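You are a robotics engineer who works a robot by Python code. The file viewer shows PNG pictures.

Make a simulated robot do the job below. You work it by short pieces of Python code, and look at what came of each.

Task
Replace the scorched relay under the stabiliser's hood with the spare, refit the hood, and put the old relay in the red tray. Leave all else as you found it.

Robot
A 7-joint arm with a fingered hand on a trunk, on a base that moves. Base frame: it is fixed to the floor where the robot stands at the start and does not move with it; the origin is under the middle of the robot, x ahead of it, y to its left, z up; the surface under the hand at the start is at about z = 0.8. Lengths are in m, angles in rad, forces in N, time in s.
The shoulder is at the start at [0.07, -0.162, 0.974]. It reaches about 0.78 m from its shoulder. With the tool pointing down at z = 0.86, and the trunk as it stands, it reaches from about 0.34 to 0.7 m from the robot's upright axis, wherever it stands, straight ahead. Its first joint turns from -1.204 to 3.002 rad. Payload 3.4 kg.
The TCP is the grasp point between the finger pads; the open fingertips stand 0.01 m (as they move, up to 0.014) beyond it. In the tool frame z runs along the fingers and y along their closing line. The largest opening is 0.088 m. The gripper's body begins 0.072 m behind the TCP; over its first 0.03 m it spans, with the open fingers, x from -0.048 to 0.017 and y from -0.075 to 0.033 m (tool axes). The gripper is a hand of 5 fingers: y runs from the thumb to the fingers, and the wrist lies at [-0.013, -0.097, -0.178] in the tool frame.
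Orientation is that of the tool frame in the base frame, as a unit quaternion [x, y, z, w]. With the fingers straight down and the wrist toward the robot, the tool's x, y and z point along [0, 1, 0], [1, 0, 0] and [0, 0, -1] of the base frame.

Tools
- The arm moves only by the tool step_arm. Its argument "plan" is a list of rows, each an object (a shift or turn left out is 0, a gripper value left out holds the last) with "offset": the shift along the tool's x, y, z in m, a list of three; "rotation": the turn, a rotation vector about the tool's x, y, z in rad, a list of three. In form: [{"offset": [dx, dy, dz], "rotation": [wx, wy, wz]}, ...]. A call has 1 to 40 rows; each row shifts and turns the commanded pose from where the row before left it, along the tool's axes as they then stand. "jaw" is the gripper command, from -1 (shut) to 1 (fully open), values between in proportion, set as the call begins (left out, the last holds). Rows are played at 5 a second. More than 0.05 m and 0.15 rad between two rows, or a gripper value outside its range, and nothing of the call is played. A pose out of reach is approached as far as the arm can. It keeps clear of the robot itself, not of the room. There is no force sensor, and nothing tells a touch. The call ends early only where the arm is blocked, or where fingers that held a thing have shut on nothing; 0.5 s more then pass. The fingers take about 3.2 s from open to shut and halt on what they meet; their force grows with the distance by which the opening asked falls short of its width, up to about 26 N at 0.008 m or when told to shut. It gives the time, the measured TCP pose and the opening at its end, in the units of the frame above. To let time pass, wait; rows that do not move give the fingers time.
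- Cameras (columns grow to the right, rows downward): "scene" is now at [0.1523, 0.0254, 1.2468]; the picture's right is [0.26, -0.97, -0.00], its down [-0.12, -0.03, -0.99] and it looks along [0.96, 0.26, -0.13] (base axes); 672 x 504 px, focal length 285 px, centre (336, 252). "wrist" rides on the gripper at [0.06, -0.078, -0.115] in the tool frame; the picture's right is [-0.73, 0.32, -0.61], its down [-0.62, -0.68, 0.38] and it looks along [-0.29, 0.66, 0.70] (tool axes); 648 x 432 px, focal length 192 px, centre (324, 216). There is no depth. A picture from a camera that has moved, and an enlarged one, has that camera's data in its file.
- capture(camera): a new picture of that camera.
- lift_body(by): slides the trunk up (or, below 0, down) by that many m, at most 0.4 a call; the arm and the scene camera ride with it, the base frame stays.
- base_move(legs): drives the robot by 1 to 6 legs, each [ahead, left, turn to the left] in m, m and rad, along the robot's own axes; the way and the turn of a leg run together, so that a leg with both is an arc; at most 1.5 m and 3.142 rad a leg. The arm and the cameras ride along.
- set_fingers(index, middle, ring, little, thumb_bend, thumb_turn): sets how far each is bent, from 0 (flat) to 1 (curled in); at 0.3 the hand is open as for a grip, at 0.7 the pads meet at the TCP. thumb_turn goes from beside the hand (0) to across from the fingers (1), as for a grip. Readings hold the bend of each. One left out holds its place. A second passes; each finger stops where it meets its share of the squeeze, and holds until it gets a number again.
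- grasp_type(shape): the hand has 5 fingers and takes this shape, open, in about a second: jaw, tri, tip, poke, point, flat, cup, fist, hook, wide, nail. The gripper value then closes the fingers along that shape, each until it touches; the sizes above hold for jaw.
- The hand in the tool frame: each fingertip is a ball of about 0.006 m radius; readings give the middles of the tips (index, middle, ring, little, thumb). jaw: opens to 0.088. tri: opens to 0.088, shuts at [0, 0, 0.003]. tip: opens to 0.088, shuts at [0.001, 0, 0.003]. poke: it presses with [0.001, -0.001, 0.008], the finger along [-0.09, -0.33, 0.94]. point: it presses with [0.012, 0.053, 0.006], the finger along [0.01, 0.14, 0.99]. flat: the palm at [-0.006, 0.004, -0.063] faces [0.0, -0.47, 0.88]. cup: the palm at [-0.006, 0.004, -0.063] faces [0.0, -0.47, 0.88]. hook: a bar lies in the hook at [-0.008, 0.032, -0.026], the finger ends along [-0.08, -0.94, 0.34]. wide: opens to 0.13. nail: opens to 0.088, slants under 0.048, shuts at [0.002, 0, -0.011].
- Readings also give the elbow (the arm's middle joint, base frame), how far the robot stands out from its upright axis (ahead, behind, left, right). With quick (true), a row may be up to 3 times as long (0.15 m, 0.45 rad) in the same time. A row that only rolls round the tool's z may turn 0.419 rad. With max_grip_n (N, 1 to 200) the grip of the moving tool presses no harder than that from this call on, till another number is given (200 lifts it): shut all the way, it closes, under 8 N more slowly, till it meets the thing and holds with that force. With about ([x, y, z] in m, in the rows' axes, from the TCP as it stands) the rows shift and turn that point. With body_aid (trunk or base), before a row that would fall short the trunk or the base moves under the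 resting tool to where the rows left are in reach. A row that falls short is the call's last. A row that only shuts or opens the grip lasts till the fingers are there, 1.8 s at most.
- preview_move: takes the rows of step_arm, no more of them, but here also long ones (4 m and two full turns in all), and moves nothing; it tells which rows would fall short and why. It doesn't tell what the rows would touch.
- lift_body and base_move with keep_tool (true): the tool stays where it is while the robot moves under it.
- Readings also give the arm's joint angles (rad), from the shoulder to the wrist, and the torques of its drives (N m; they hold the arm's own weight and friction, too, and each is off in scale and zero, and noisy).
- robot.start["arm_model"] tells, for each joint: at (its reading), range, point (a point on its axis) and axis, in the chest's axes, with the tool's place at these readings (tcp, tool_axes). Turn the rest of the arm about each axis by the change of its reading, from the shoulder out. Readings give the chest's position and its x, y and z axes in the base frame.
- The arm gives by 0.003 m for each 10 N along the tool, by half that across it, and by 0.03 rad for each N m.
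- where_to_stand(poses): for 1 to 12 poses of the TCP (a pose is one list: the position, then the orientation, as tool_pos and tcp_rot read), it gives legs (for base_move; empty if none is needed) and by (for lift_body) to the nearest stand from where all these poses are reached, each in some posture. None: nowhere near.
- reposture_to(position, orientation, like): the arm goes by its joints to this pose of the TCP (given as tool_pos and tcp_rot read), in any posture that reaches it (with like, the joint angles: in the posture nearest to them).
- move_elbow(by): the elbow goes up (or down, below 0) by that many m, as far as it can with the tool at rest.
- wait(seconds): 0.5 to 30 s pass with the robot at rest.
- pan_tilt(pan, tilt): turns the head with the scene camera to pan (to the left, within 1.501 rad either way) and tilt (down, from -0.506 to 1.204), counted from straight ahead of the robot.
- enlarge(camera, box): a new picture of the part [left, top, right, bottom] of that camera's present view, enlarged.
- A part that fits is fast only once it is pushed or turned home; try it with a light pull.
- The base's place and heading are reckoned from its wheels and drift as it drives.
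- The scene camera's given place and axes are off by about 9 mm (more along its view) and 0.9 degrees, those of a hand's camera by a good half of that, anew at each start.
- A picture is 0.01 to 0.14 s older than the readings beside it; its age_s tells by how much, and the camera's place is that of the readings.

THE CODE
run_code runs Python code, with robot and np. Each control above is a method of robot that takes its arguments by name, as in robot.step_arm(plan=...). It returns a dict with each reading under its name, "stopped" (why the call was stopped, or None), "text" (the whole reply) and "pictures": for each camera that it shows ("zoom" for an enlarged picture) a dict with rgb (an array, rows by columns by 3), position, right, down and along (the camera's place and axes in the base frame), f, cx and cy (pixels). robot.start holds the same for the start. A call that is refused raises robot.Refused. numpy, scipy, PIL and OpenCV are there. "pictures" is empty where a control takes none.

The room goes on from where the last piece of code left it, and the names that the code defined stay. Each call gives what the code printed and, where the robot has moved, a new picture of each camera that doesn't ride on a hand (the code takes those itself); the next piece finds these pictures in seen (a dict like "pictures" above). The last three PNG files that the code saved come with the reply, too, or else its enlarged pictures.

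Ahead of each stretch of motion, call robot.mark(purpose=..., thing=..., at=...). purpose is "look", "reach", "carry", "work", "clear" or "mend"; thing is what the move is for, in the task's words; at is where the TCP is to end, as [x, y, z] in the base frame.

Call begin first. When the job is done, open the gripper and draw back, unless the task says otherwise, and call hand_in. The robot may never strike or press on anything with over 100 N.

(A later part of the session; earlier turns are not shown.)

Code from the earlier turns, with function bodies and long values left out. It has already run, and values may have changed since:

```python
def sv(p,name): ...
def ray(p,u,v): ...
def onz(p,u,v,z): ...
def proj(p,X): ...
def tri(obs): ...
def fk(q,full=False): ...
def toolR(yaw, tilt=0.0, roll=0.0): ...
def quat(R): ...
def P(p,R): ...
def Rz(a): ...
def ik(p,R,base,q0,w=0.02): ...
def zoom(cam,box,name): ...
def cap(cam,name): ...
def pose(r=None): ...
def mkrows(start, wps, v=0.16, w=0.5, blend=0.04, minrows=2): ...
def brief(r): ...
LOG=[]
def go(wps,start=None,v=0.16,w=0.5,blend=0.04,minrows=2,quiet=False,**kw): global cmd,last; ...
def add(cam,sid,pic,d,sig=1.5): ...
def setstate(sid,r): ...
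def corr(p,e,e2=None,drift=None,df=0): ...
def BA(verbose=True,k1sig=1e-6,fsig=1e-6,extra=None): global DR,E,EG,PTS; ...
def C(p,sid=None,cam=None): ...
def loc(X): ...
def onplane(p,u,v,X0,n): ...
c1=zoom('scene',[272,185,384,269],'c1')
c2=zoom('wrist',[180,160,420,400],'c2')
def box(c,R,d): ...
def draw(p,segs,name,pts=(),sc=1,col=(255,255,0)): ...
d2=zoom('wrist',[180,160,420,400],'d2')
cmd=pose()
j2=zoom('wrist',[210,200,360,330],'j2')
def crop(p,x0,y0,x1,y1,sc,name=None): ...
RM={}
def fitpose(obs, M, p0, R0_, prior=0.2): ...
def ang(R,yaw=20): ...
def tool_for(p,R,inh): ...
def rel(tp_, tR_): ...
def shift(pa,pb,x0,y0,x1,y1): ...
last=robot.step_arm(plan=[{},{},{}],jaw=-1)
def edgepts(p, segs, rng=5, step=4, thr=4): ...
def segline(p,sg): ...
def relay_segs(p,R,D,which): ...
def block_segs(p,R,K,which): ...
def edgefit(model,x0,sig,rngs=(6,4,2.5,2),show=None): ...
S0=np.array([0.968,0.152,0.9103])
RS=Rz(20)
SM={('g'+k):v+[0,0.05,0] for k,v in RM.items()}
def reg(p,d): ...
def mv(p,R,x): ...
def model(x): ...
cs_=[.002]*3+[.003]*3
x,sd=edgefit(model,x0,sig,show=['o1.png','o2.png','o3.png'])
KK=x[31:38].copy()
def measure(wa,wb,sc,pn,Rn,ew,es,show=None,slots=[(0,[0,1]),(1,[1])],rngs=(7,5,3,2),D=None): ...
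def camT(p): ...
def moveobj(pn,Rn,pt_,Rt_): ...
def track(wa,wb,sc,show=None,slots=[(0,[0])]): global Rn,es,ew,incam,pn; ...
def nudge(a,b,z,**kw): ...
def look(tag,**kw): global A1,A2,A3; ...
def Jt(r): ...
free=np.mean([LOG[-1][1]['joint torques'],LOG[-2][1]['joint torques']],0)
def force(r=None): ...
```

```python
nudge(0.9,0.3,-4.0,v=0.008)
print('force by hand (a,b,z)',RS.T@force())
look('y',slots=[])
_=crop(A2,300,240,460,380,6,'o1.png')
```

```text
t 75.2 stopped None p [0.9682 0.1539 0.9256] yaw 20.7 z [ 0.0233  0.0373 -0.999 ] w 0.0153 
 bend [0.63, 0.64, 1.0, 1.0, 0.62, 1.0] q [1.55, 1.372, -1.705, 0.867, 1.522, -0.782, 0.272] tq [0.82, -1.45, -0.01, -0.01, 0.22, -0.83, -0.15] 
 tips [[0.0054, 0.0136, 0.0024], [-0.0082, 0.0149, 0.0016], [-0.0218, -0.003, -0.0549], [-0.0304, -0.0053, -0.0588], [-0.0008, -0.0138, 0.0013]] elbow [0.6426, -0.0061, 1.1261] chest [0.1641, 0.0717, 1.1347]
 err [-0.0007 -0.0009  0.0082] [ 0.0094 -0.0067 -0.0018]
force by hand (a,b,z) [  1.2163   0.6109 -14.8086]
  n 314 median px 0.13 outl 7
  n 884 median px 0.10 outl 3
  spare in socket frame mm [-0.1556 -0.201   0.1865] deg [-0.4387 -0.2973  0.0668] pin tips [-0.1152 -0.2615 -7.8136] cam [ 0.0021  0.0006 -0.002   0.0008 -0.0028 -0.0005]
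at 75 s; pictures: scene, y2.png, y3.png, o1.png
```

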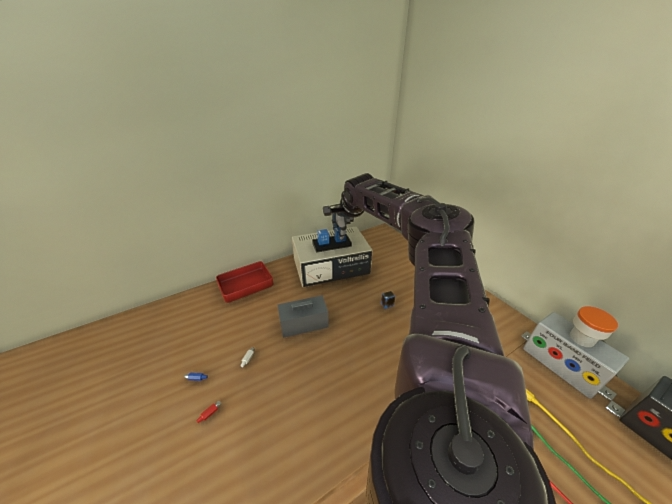

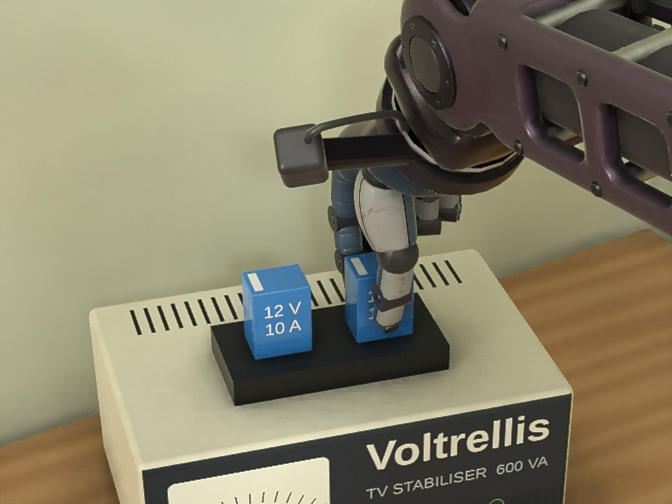

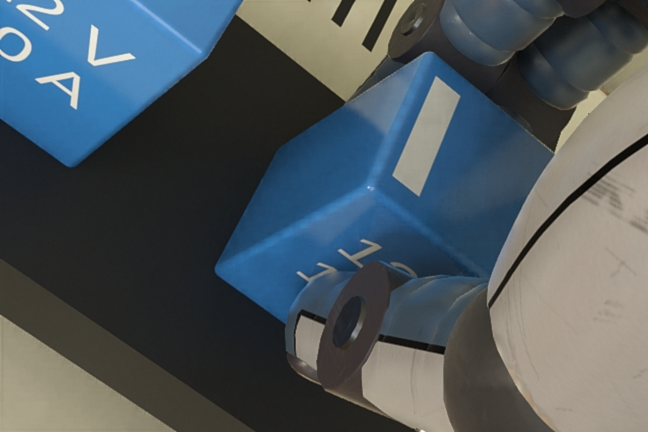

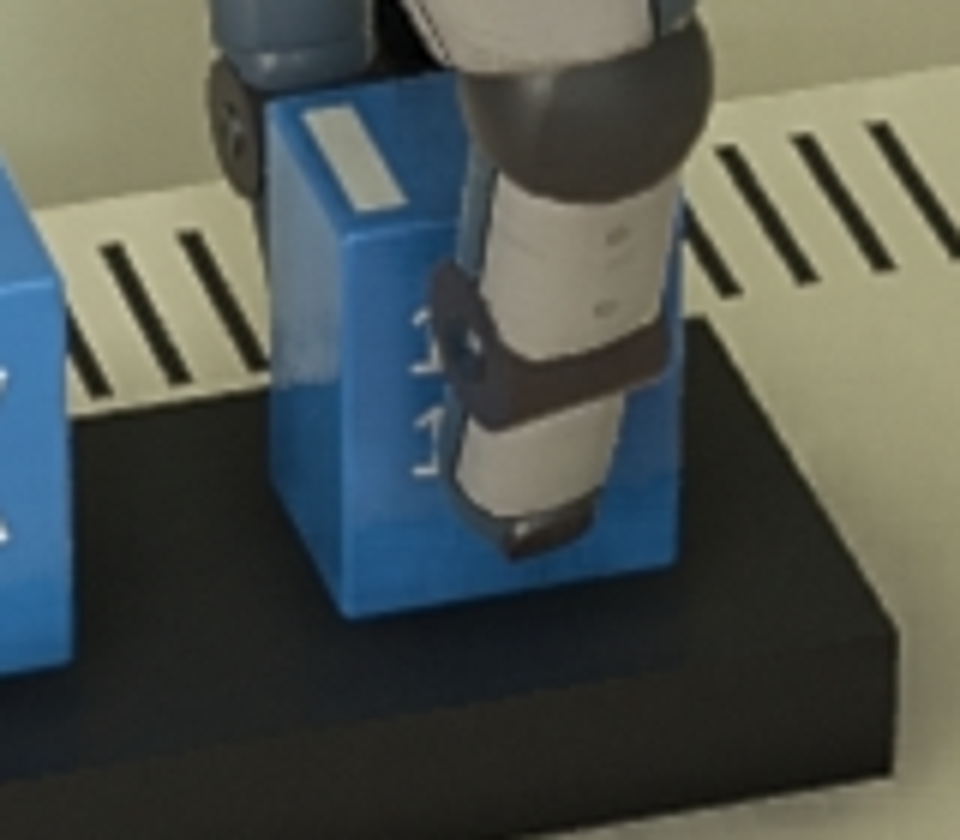

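```python
robot.mark(purpose='work',thing='spare relay',at=[0.9684,0.1535,0.927])
nudge(-0.6,-0.6,10.5,v=0.012)
print('force by hand (a,b,z)',RS.T@force())
look('zz',slots=[])
```

```text
t 76.7 stopped None p [0.9687 0.1537 0.9275] yaw 20.6 z [ 0.0188  0.0307 -0.9993] w 0.0152 
 bend [0.63, 0.64, 1.0, 1.0, 0.62, 1.0] q [1.564, 1.382, -1.7, 0.887, 1.499, -0.805, 0.283] tq [7.78, 0.66, 4.3, -0.96, -0.39, 1.05, -0.01] 
 tips [[0.0054, 0.0136, 0.0024], [-0.0085, 0.0135, 0.003], [-0.0218, -0.003, -0.0549], [-0.0304, -0.0053, -0.0588], [-0.0008, -0.0138, 0.0013]] elbow [0.6418, -0.0117, 1.126] chest [0.1667, 0.0733, 1.1345]
 err [ 0.0002 -0.0003 -0.0004] [ 0.0028 -0.0021 -0.0046]
force by hand (a,b,z) [ 1.18   -1.8603  3.1044]
  n 319 median px 0.13 outl 4
  n 888 median px 0.09 outl 2
  spare in socket frame mm [-0.173  -0.2     0.2013] deg [-0.4454 -0.2359  0.0196] pin tips [-0.1411 -0.2619 -7.8   ] cam [ 0.0007  0.0006 -0.0023  0.0027  0.0001 -0.0008]
at 77 s; pictures: scene, zz1.png, zz2.png, zz3.png
```

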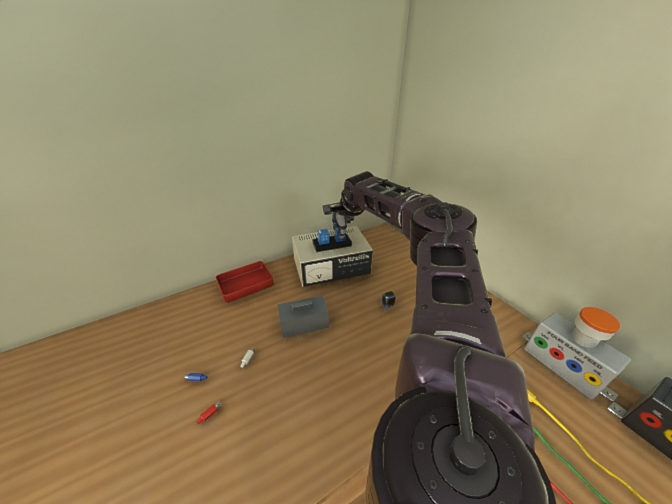

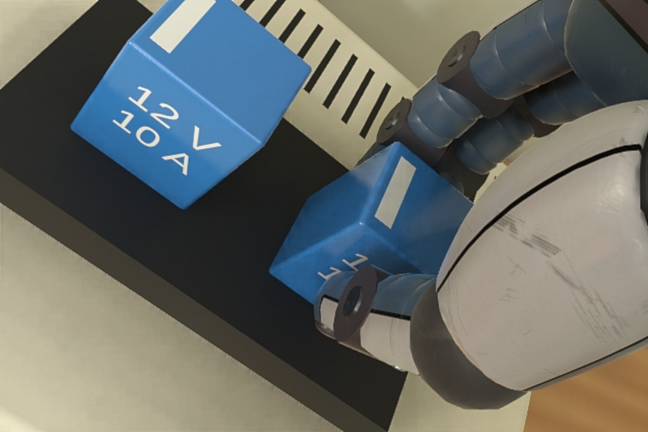

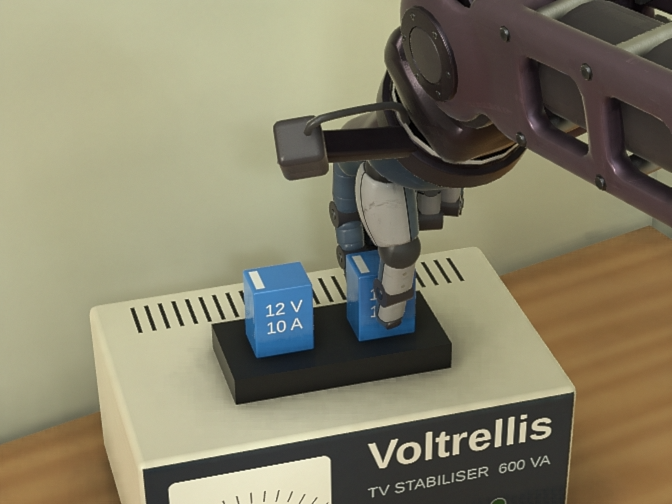

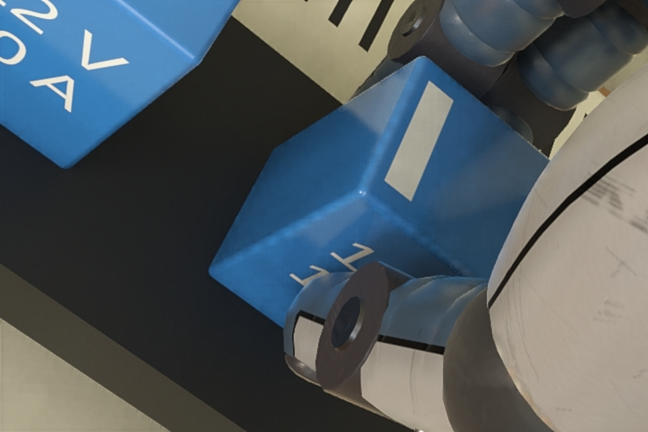

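```python
robot.mark(purpose='clear',thing='spare relay',at=[0.9684,0.1535,0.985])
last=robot.step_arm(plan=[{}],jaw=0.1); brief(last)
robot.mark(purpose='reach',thing="stabiliser's hood",at=[0.7452,0.2347,0.838])
wp=[([cmd[0][0],cmd[0][1],0.995],toolR(20)),([0.81,0.21,0.985],toolR(20)),([0.7452,0.2347,0.94],toolR(20)),([0.7452,0.2347,0.895],toolR(20))]
t=robot.preview_move(plan=mkrows(cmd,wp,0.15,0.5,0.03))['text'];print(t)
if t.startswith('every'):
    go(wp,v=0.15,blend=0.03,jaw=1)
    last=robot.grasp_type(shape='jaw'); brief(last)
    aa1=zoom('wrist',[180,160,420,400],'aa1')
    aa2=zoom('scene',[250,270,362,354],'aa2')
    aa3=cap('wrist','aa3')
```

```text
t 78.3 stopped None p [0.9689 0.153  0.9278] yaw 20.6 z [ 0.0188  0.0307 -0.9993] w 0.0483 
 bend [0.48, 0.48, 0.95, 0.97, 0.48, 1.0] q [1.564, 1.382, -1.7, 0.888, 1.497, -0.803, 0.284] tq [6.65, -0.25, 4.03, -0.29, -0.02, 0.53, -0.07] 
 tips [[0.0068, 0.0301, 0.0022], [-0.0079, 0.0294, 0.0026], [-0.0208, -0.0046, -0.0473], [-0.0313, -0.007, -0.0532], [0.0001, -0.0315, 0.0024]] elbow [0.6438, -0.0117, 1.1298] chest [0.1669, 0.073, 1.1347]
every row is in reach
fingertips at the last pose, as now bent (base frame): [[0.771, 0.252, 0.892], [0.776, 0.238, 0.892], [0.748, 0.213, 0.942], [0.749, 0.203, 0.948], [0.716, 0.224, 0.892]]
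t 82.1 stopped None p [0.746  0.2344 0.8959] yaw 20.1 z [-0.0005  0.0028 -1.    ] w 0.081 
 bend [0.31, 0.3, 0.95, 0.96, 0.34, 0.97] q [1.522, 1.557, -1.752, 2.039, 0.812, -1.189, 1.405] tq [4.73, -0.52, 4.52, 0.02, -0.37, 0.21, -0.08] 
 tips [[0.0078, 0.0504, 0.0027], [-0.0079, 0.0506, 0.0036], [-0.0208, -0.0046, -0.0473], [-0.0301, -0.0067, -0.0529], [-0.0003, -0.0502, 0.0015]] elbow [0.6269, -0.0629, 1.1275] chest [0.1662, 0.0719, 1.1377]
 err [ 0.0008 -0.0003  0.0009] [0.0028 0.0005 0.0019]
t 83.3 stopped None p [0.7461 0.2343 0.8958] yaw 20.1 z [-0.0005  0.0028 -1.    ] w 0.0811 
 bend [0.3, 0.3, 0.35, 0.44, 0.34, 0.97] q [1.522, 1.557, -1.752, 2.039, 0.812, -1.189, 1.405] tq [5.29, 0.11, 4.97, 0.25, -0.41, 0.13, -0.07] 
 tips [[0.0062, 0.05, 0.0027], [-0.0088, 0.0503, 0.002], [-0.0227, 0.0438, 0.0013], [-0.036, 0.0385, -0.0114], [-0.0002, -0.0503, 0.0009]] elbow [0.6269, -0.0629, 1.1275] chest [0.1662, 0.0719, 1.1377]
at 86 s; pictures: scene, aa1.png, aa2.png, aa3.png
```

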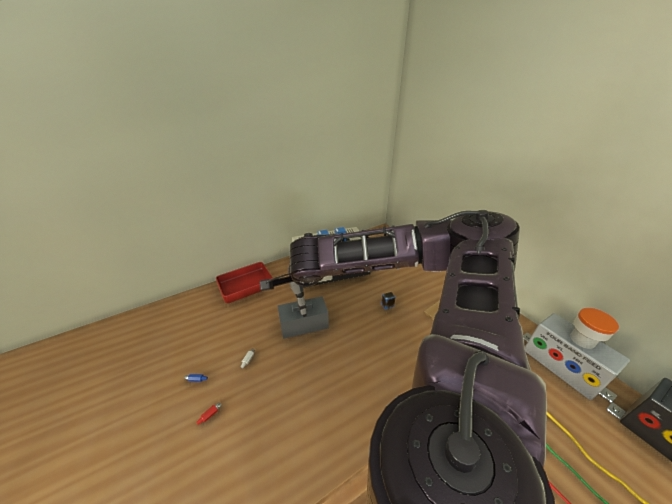

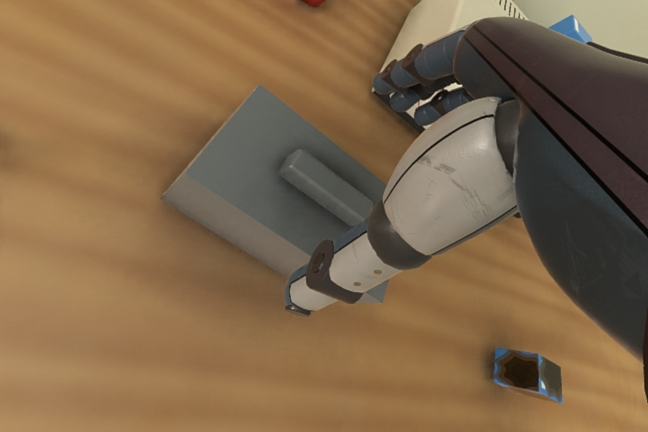

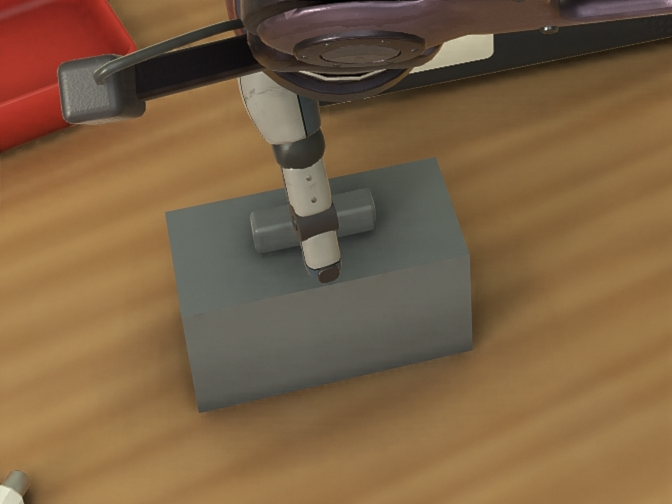

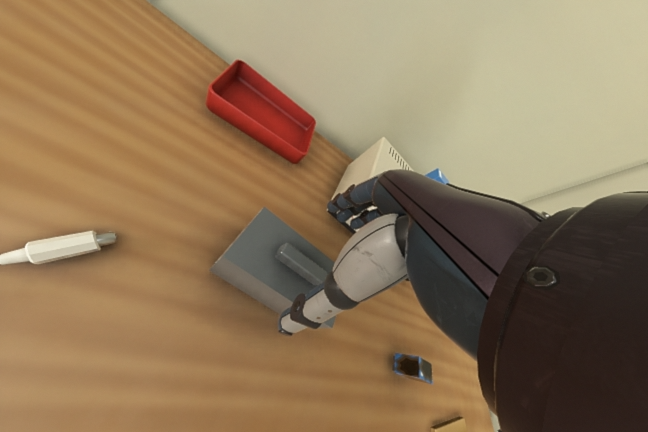

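```python
aa4=zoom('wrist',[170,50,350,170],'aa4')
go([([0.7450,0.2347,0.838],toolR(20))],v=0.07,jaw=0.8)
last=robot.step_arm(plan=[{},{},{}],jaw=-1); brief(last)
ab1=zoom('wrist',[180,160,420,400],'ab1')
ab2=zoom('scene',[250,270,362,354],'ab2')
```

```text
t 89.9 stopped None p [0.7457 0.2346 0.839 ] yaw 20.1 z [-0.0005  0.0028 -1.    ] w 0.0772 
 bend [0.34, 0.34, 0.34, 0.34, 0.35, 0.98] q [1.396, 1.501, -1.824, 1.974, 0.674, -1.059, 1.546] tq [5.27, 0.92, 4.58, 0.1, -0.4, 0.17, -0.01] 
 tips [[0.0052, 0.0464, 0.0023], [-0.0083, 0.0465, 0.0041], [-0.0223, 0.046, -0.0001], [-0.0364, 0.0449, -0.015], [0.0004, -0.0459, 0.0024]] elbow [0.6348, -0.0493, 1.1224] chest [0.1662, 0.0719, 1.1377]
 err [ 0.0007 -0.0001  0.001 ] [0.0028 0.0005 0.0019]
t 92.6 stopped None p [0.7454 0.2347 0.839 ] yaw 20.2 z [-0.0021  0.0039 -1.    ] w 0.0435 
 bend [0.47, 0.47, 0.48, 0.51, 0.55, 0.99] q [1.396, 1.501, -1.824, 1.972, 0.674, -1.056, 1.546] tq [4.29, 1.58, 3.62, 0.75, -0.07, 0.04, -0.09] 
 tips [[0.0045, 0.03, 0.0027], [-0.0095, 0.0311, 0.0022], [-0.0225, 0.0316, 0.0002], [-0.0361, 0.0289, -0.0107], [0.0012, -0.0309, 0.0033]] elbow [0.6348, -0.0493, 1.1224] chest [0.1659, 0.0719, 1.1377]
at 93 s; pictures: scene, aa4.png, ab1.png, ab2.png
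```

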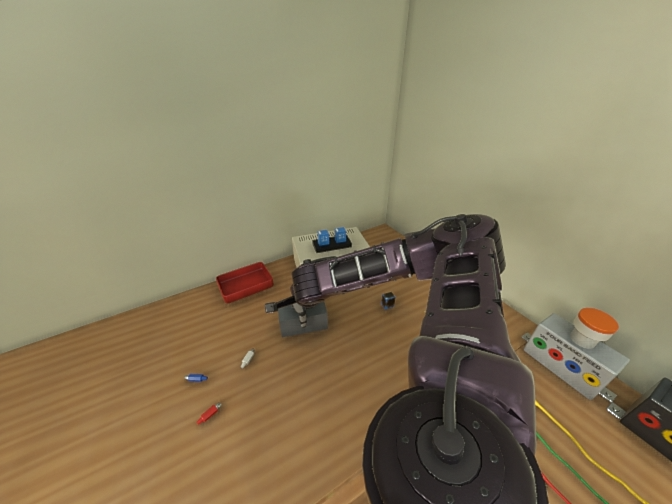

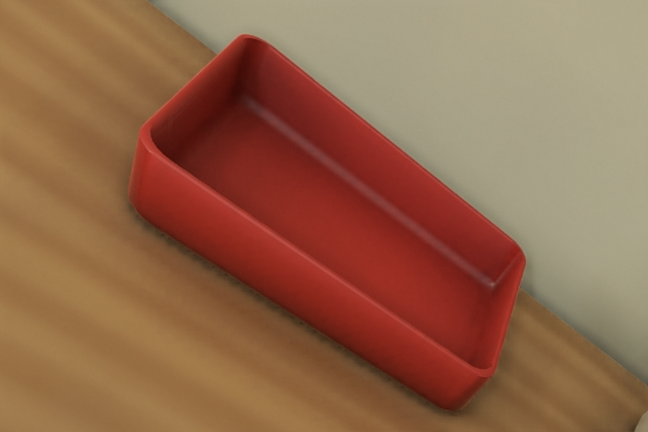

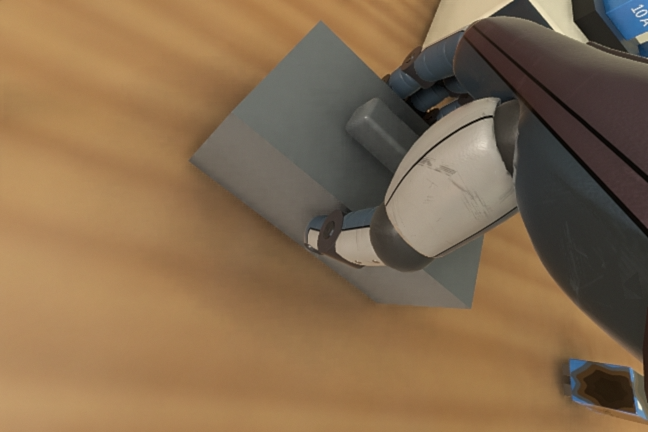

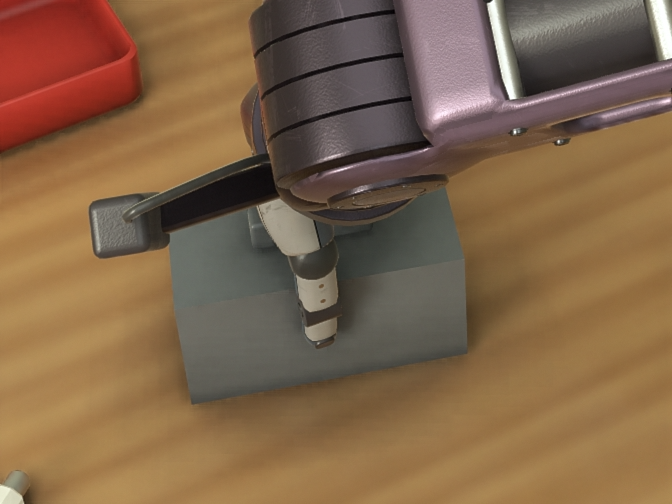

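```python
ab3=zoom('scene',[277,185,389,269],'ab3')
HM={k:np.array([(-1 if k[0]=='F' else 1)*0.028,(1 if k[2]=='L' else -1)*0.056,0.057 if k[1]=='T' else 0]) for k in RM}
ph,Rh=fitpose([(C(ab1),dict(FBL=(189.5,160),FTL=(231.5,111),BTL=(321,20),FTR=(471.5,308.5),FBR=(378,304)),1.2),(C(ab2),dict(FBL=(192,404),FTL=(175,304),FTR=(464.5,258),FBR=(467.5,353)),1.5)],HM,np.array([0.746,0.23,0.801]),Rz(20))
print(ph,ang(Rh))
tp,tR=pose();hin=(tR.T@(ph-tp),tR.T@Rh)
H0=S0+RS@[0,0.025,-0.014];print(H0)
tp_,tR_=tool_for(H0,RS,hin)
robot.mark(purpose='carry',thing="stabiliser's hood",at=[float(v) for v in tp_])
wp=[([0.745,0.2347,0.93],toolR(20)),([0.80,0.22,1.015],tR_),(tp_+[0,0,0.09],tR_),(tp_+[0,0,0.06],tR_)]
t=robot.preview_move(plan=mkrows(cmd,wp,0.12,0.5,0.03))['text'];print(t)
if t.startswith('every'):
    go(wp,v=0.12,blend=0.03)
    ac1=zoom('wrist',[180,160,420,400],'ac1')
    ac2=zoom('scene',[277,185,389,269],'ac2')
```

```text
fit rms 0.63 sd [0.0004 0.0003 0.0005 0.0055 0.0065 0.0046] shift [ 0.0007 -0.0003]
[0.7476 0.2321 0.8014] [-0.2121 -0.1962 -3.954 ]
[0.9594 0.1755 0.8963]
every row is in reach
fingertips at the last pose, as now bent (base frame): [[0.984, 0.194, 0.991], [0.99, 0.182, 0.991], [0.995, 0.17, 0.994], [0.999, 0.157, 1.005], [0.929, 0.167, 0.991]]
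t 97.4 stopped None p [0.958  0.1772 0.9953] yaw 23.8 z [-0.009   0.0082 -0.9999] w 0.0424 
 bend [0.47, 0.47, 0.48, 0.5, 0.55, 1.0] q [1.665, 1.342, -1.536, 0.897, 1.375, -1.052, 0.23] tq [7.56, -1.62, 4.24, 0.28, 0.03, 0.58, -0.03] 
 tips [[0.0048, 0.0307, 0.0031], [-0.0095, 0.0311, 0.0022], [-0.0225, 0.0316, 0.0002], [-0.0355, 0.0299, -0.0096], [0.0, -0.031, 0.0037]] elbow [0.6446, 0.0016, 1.1484] chest [0.168, 0.0737, 1.1374]
 err [ 0.0007 -0.0007  0.0013] [ 0.0023  0.002  -0.0058]
at 97 s; pictures: scene, ab3.png, ac1.png, ac2.png
```

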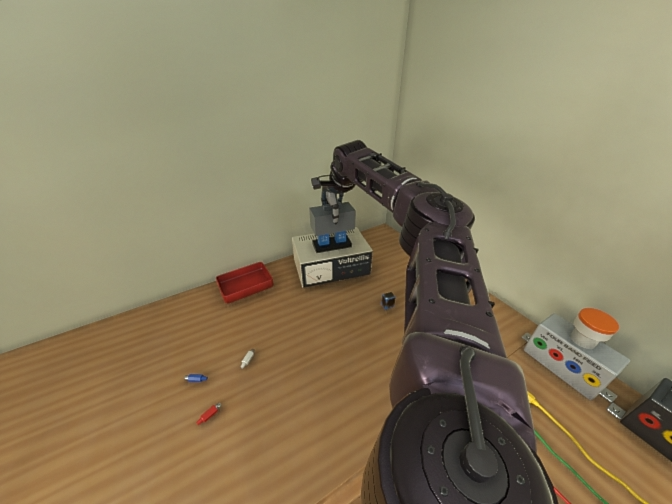

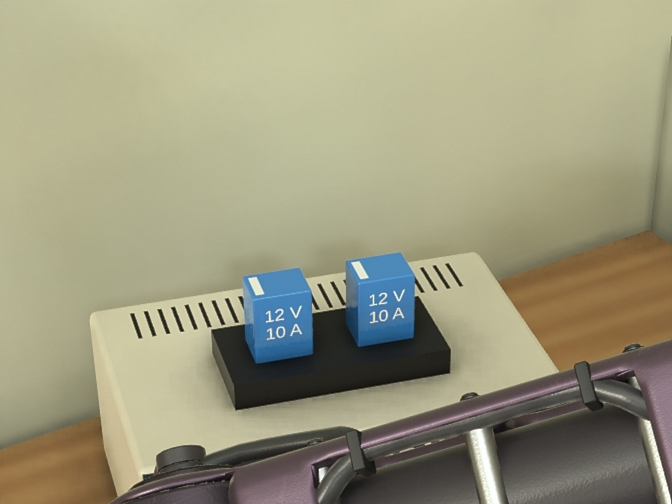

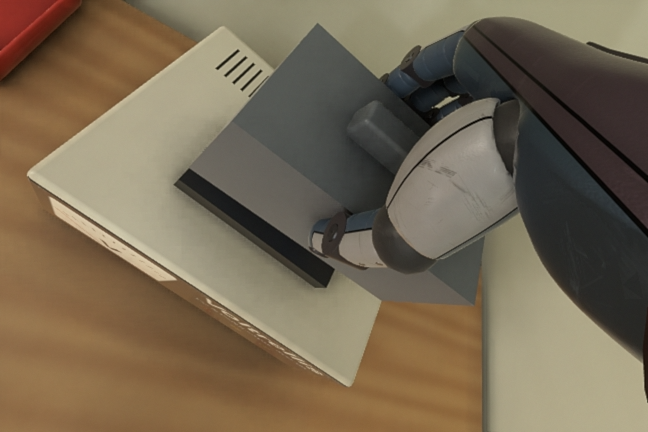

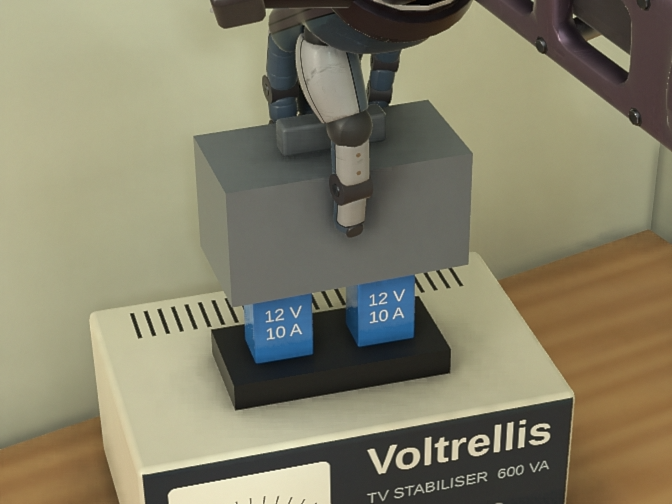

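```python
def L(X): return RS.T@(X-H0)
q=C(c2,'c')
for uv in [(203,63.5),(224,42),(212,70),(236,50),(222,77),(244,56.5),(208,17),(3,185),(360,379)]: print(L(onz(q,*uv,H0[2])))
q=corr(C(j2),x[18:24])
for uv in [(455,214),(473,168),(442,204),(461,158),(228,41),(260,0)]: print(L(onz(q,*uv,H0[2])))
ph,Rh=fitpose([(C(ac1),dict(FBL=(189,169),FTL=(231.5,121),BTL=(318,23),FTR=(475,305),FBR=(381,301)),1.2),(C(ac2),dict(FBL=(232,306.5),FTL=(224,194),BTL=(193.5,136.5),BTR=(428,100),FTR=(472,152),FBR=(469,264)),1.2)],HM,H0+[0,0,0.06],Rz(20))
print(L(ph),ang(Rh))
tp,tR=pose();hin=(tR.T@(ph-tp),tR.T@Rh)
```

```text
[0.0496 0.0838 0.    ]
[0.0727 0.0845 0.    ]
[0.0499 0.0773 0.    ]
[0.0738 0.0755 0.    ]
[0.0503 0.07   0.    ]
[0.0738 0.0688 0.    ]
[0.0805 0.1029 0.    ]
[-0.0549  0.1033  0.    ]
[-0.0551 -0.1022  0.    ]
[ 0.0483 -0.0843  0.    ]
[ 0.0719 -0.0843  0.    ]
[ 0.0484 -0.077   0.    ]
[ 0.0721 -0.0771  0.    ]
[0.0481 0.0278 0.    ]
[0.0709 0.0285 0.    ]
  fit rms 0.46 sd [0.0004 0.0003 0.0005 0.0042 0.0059 0.0041] shift [ 0.0007 -0.0004]
[-0.0002 -0.0015  0.06  ] [-0.2599  0.1039  2.0872]
at 97 s; pictures: none, as the robot has not moved
```

```python
go([moveobj(ph,Rh,H0+[0,0,0.018],RS)],v=0.04,w=0.2)
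ad1=zoom('wrist',[180,160,420,400],'ad1')
ad2=zoom('scene',[277,185,389,269],'ad2')
```

```text
t 99.6 stopped None p [0.9575 0.1783 0.9521] yaw 21.9 z [-0.006   0.0161 -0.9999] w 0.0424 
 bend [0.47, 0.47, 0.48, 0.5, 0.55, 1.0] q [1.545, 1.353, -1.555, 0.927, 1.391, -0.932, 0.326] tq [7.74, -0.29, 3.9, 0.0, -0.06, 0.51, -0.06] 
 tips [[0.0048, 0.0307, 0.0031], [-0.0095, 0.0311, 0.0022], [-0.0225, 0.0316, 0.0002], [-0.0355, 0.0299, -0.0096], [0.0, -0.031, 0.0037]] elbow [0.6416, -0.0042, 1.1372] chest [0.1681, 0.0736, 1.1374]
 err [ 0.0004 -0.001   0.0001] [ 0.0051 -0.0005 -0.0038]
at 100 s; pictures: scene, ad1.png, ad2.png
```

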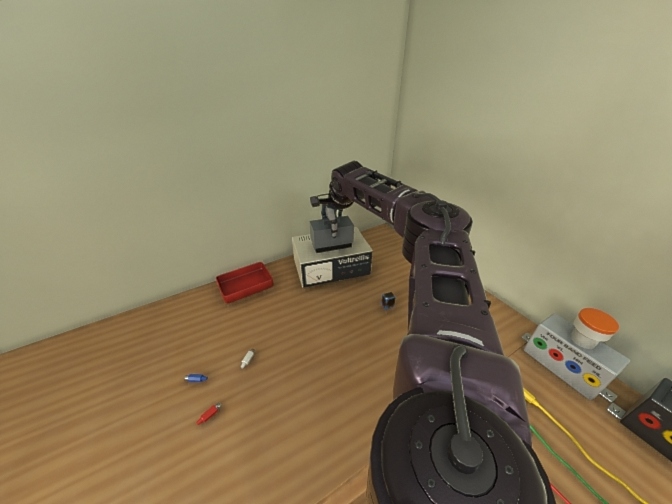

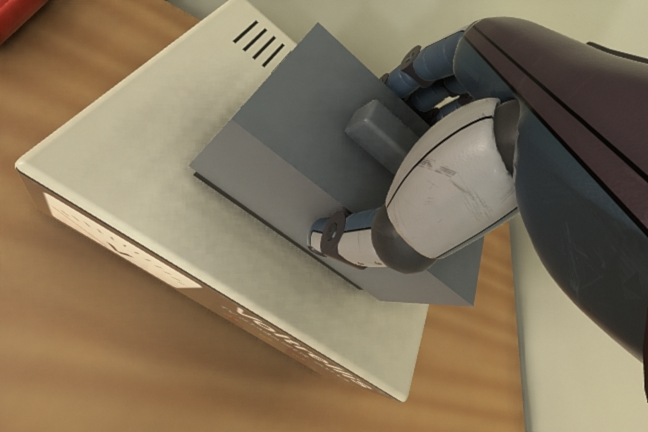

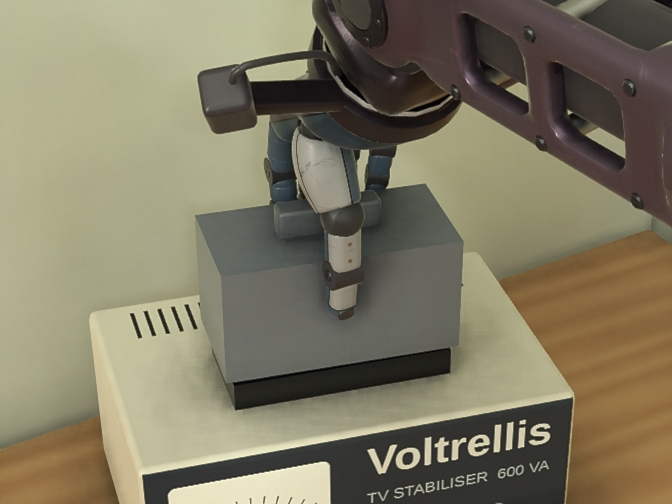

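```python
def hood_segs(p,R,D,which):
    def V(k): return p+R@np.array([(-1 if k[0]=='F' else 1)*D[0],(1 if k[2]=='L' else -1)*D[1],D[2] if k[1]=='T' else 0])
    return [(V(w[0]),V(w[0])+(V(w[1])-V(w[0]))*(w[2] if len(w)>2 else 1),0,None) for w in which]
def stab_segs(B,which):
    af,ab,hb,r,va0,va1,vw=B;cen=H0+RS@[0.012,0,-0.04];out=[]
    def V(k): return H0+RS@np.array([af+r if k[0]=='F' else ab-r,(1 if k[2]=='L' else -1)*(hb-r),-r if k[1]=='T' else -0.08])
    for w in which:
        if isinstance(w,int):
            b=0.084-0.007*w
            for s_ in(-1,1): out.append((H0+RS@[va0,b+s_*vw,0],H0+RS@[va1,b+s_*vw,0],0,None))
            for a_ in(va0,va1): out.append((H0+RS@[a_,b-vw*0.2,0],H0+RS@[a_,b+vw*0.2,0],0,None))
        else: out.append((V(w[0]),V(w[0])+(V(w[1])-V(w[0]))*(w[2] if len(w)>2 else 1),r,cen))
    return out
HW=[('FBL','FTL'),('FTL','BTL'),('BTL','BTR',0.35),('FBL','FBR',0.55),('FBR','FTR'),('FTR','BTR',0.5),('FTL','FTR',0.4)]
HS=[('FBL','FBR'),('FBR','FTR'),('FTR','BTR'),('BTR','BTL',0.15),('BTL','BTR',0.3),('BTL','BBL'),('BBL','FBL')]
SW=[('FTL','BTL',0.85),('FTR','BTR',0.3),0,1,2]
SS=[('BTL','BTR',0.25),('BTL','BBL'),('FTR','BTR',0.9),0,1,2,3]
B0=np.array([-0.057,0.083,0.105,0.003,0.048,0.072,0.001]);HD0=np.array([0.028,0.056,0.057])
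VM={}
for i in range(3): VM['v%d0'%i]=np.array([0.048,0.109-0.007*i,-0.014]);VM['v%d1'%i]=np.array([0.072,0.109-0.007*i,-0.014])
for k in HM: VM['h'+k]=HM[k]+[0,0.025,-0.014]
SM.update(VM)
ec=reg(C(c2),dict(hFBL=(155.5,189),hFTL=(181,163),hBTL=(256,73),hFTR=(380,293),v00=(203,63.5),v01=(224,42)))
ed=reg(C(d2),dict(hFBL=(168,183),hFTL=(198,149),hBTL=(277,56),hFTR=(415,297),v00=(217,48.5),v01=(238,27)))
ed1=reg(C(c1),dict(hFTL=(253,305),hFTR=(492,268.5),hBTR=(455,212),hBTL=(228.5,246),hFBL=(260,410),hFBR=(489.5,371)))
def model(x):
    B=x[18:25];D=x[25:28]
    return [(corr(C(c2),x[:6]),hood_segs(H0,RS,D,HW)+stab_segs(B,SW+[('BTL','BTR',0.4)])),(corr(C(d2),x[6:12]),hood_segs(H0,RS,D,HW)+stab_segs(B,SW)),(corr(C(c1),x[12:18]),hood_segs(H0,RS,D,HS)+stab_segs(B,SS))]
xh,sd=edgefit(model,np.r_[ec,ed,ed1,B0,HD0],np.r_[cs_,cs_,cs_,[1e-3]*7,5e-4,1e-6,5e-4],rngs=(3,2,1.5),show=['o1.png',None,'o2.png'])
BB=xh[18:25];HD=xh[25:28];print(xh)
```

```text
reg [ 0.0002  0.0006 -0.0011 -0.0029  0.0012  0.0002] rms 0.56
  reg [ 0.0004  0.0004 -0.0007 -0.0017  0.0009 -0.0003] rms 0.60
  reg [ 0.0005  0.0011 -0.0017  0.0007 -0.0005 -0.0018] rms 0.70
  n 896 median px 0.14 outl 0
[ 0.0009  0.0012 -0.0008  0.0011 -0.0018 -0.0015  0.001   0.0004 -0.001
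  0.0001 -0.0015 -0.0013 -0.0036  0.002  -0.0026  0.0025  0.0046 -0.0007
 -0.0565  0.0803  0.1042  0.001   0.0485  0.0722  0.001   0.028   0.056
  0.0574]
at 100 s; pictures: o1.png, o2.png
```

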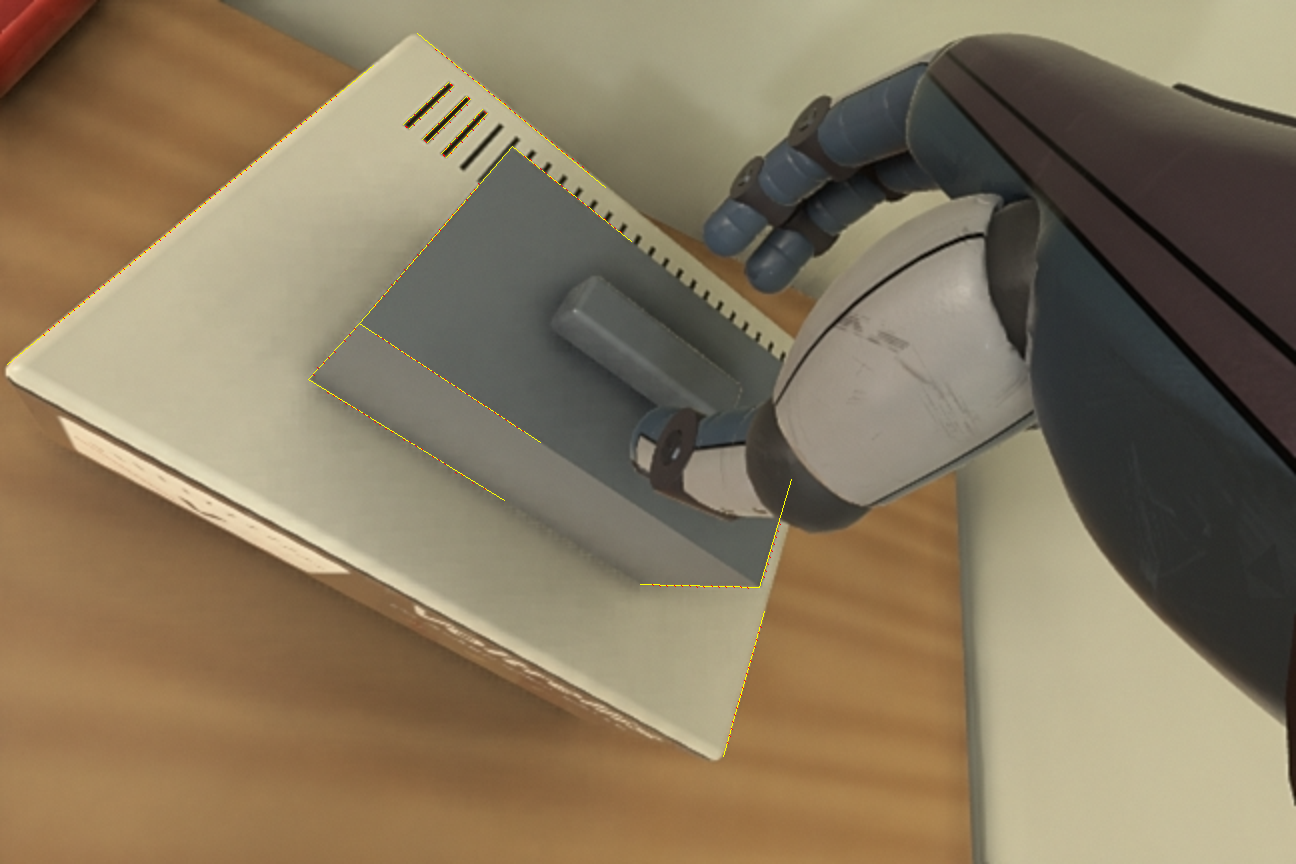

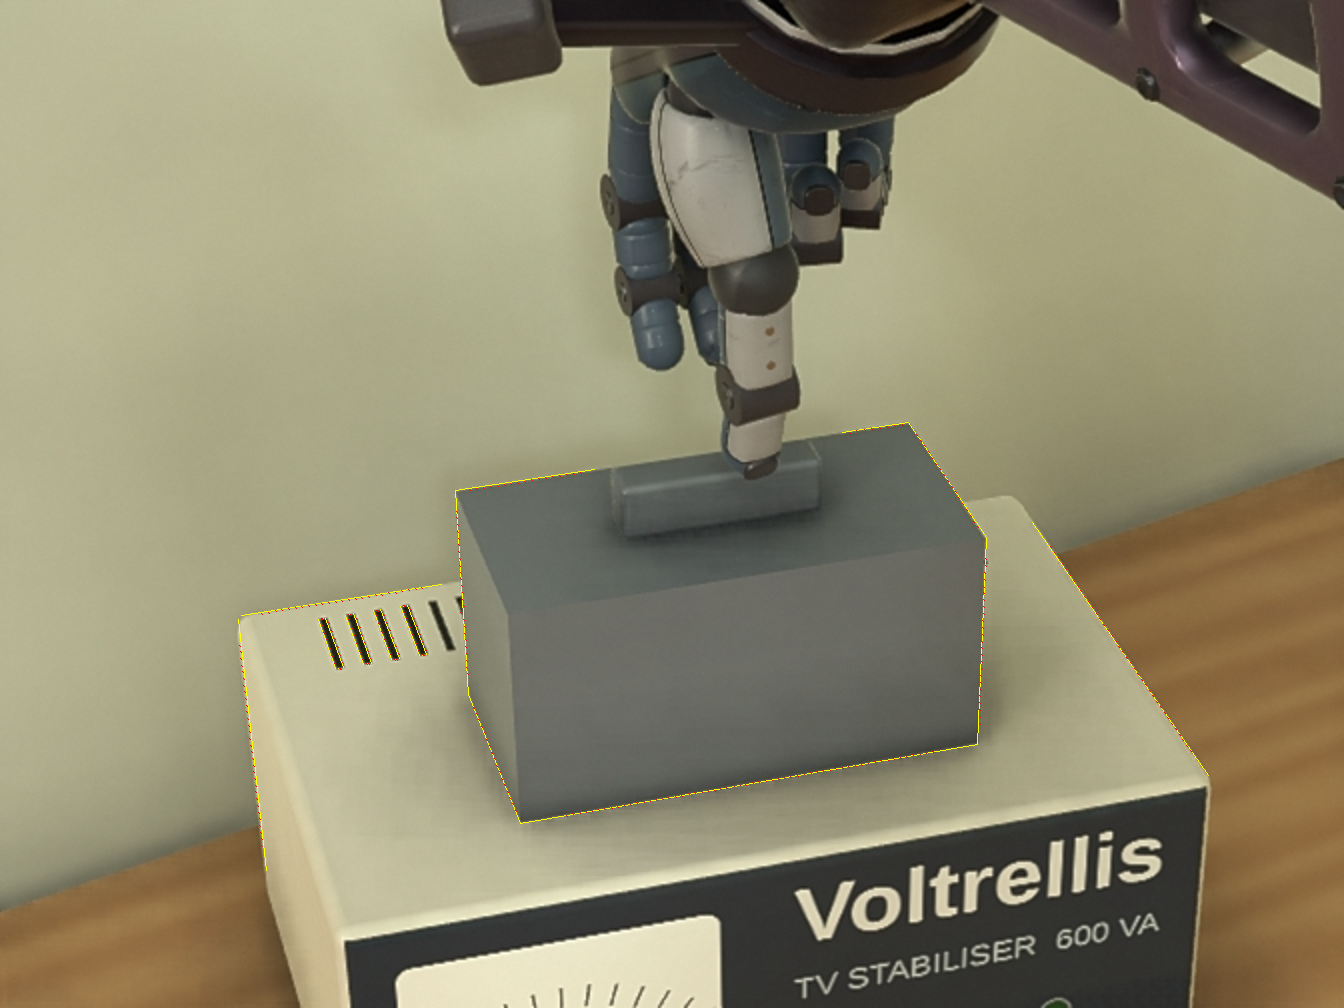

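```python
def hmeasure(w,s,ph,Rh,ew,es,block=True,rngs=(3,2,1.5),show=None):
    def model(x):
        p,R=mv(ph,Rh,x[:6])
        return [(corr(C(w),x[6:12]),hood_segs(p,R,HD,HW)+stab_segs(BB,[('FTL','BTL',0.85),('FTR','BTR',0.25),0,1,2])+(block_segs(S0,RS,KK,[('FBL','FBR')]) if block else [])),
                (corr(C(s),x[12:18]),hood_segs(p,R,HD,HS)+stab_segs(BB,SS)+(block_segs(S0,RS,KK,[('FBL','FBR'),('FBL','BBL'),('FBR','FTR',0.8)]) if block else []))]
    x,sd=edgefit(model,np.r_[np.zeros(6),ew,es],np.r_[[.003]*3,[.05]*3,cs_,cs_],rngs=rngs,show=show)
    p,R=mv(ph,Rh,x[:6]);print('  hood mm',L(p)*1000,'deg',ang(R),'sd',sd[:6]*1000,'cam',x[6:])
    return p,R,x[6:12],x[12:18]
SM['cFL']=np.array([-0.0555,0.025+0.1035,-0.015]);SM['cFR']=np.array([-0.0555,0.025-0.1035,-0.015])
hw=reg(C(ad1),dict(v00=(234.5,42.5),v01=(256,21),kFBL=(193,175),kFBR=(359,291),cFL=(15,166),cFR=(405,402)))
hs=reg(C(ad2),dict(v00=(139.5,338),v01=(131.5,313),kFBL=(235.5,409.5),kFBR=(450,373),kFTR=(451,348)))
ph,Rh=fitpose([(corr(C(ad1),hw),dict(FBL=(190,166),FTL=(231,119),BTL=(318,22),FTR=(474,306),FBR=(381,301)),1.2),(corr(C(ad2),hs),dict(FBL=(226,383),FTL=(220,276),BTL=(195,215.5),BTR=(425,183),FTR=(462,240),FBR=(459,344)),1.2)],HM,H0+[0,0,0.018],Rz(20))
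print(L(ph),ang(Rh))
ph,Rh,hw,hs=hmeasure(ad1,ad2,ph,Rh,hw,hs,show=['o1.png','o2.png'])
```

```text
reg [ 0.0001 -0.0009 -0.0006 -0.0026 -0.0004 -0.0037] rms 0.92
  reg [-0.      0.0003  0.0004 -0.0001  0.0001 -0.0001] rms 0.24
  fit rms 0.43 sd [0.0004 0.0003 0.0005 0.0044 0.006  0.0042] shift [0.0003 0.0002]
[0.0004 0.0008 0.0183] [-0.0434 -0.364  -0.3783]
  n 760 median px 0.14 outl 0
  hood mm [-1.2773  1.0664 18.9662] deg [ 0.138  -0.6415 -0.3264] sd [0.0914 0.0833 0.1057 1.6955 2.0624 1.1903] cam [-0.0001  0.0005 -0.0023  0.0012  0.0013 -0.0027 -0.0047  0.0027 -0.0029
  0.0032  0.0059 -0.0009]
at 100 s; pictures: o1.png, o2.png
```

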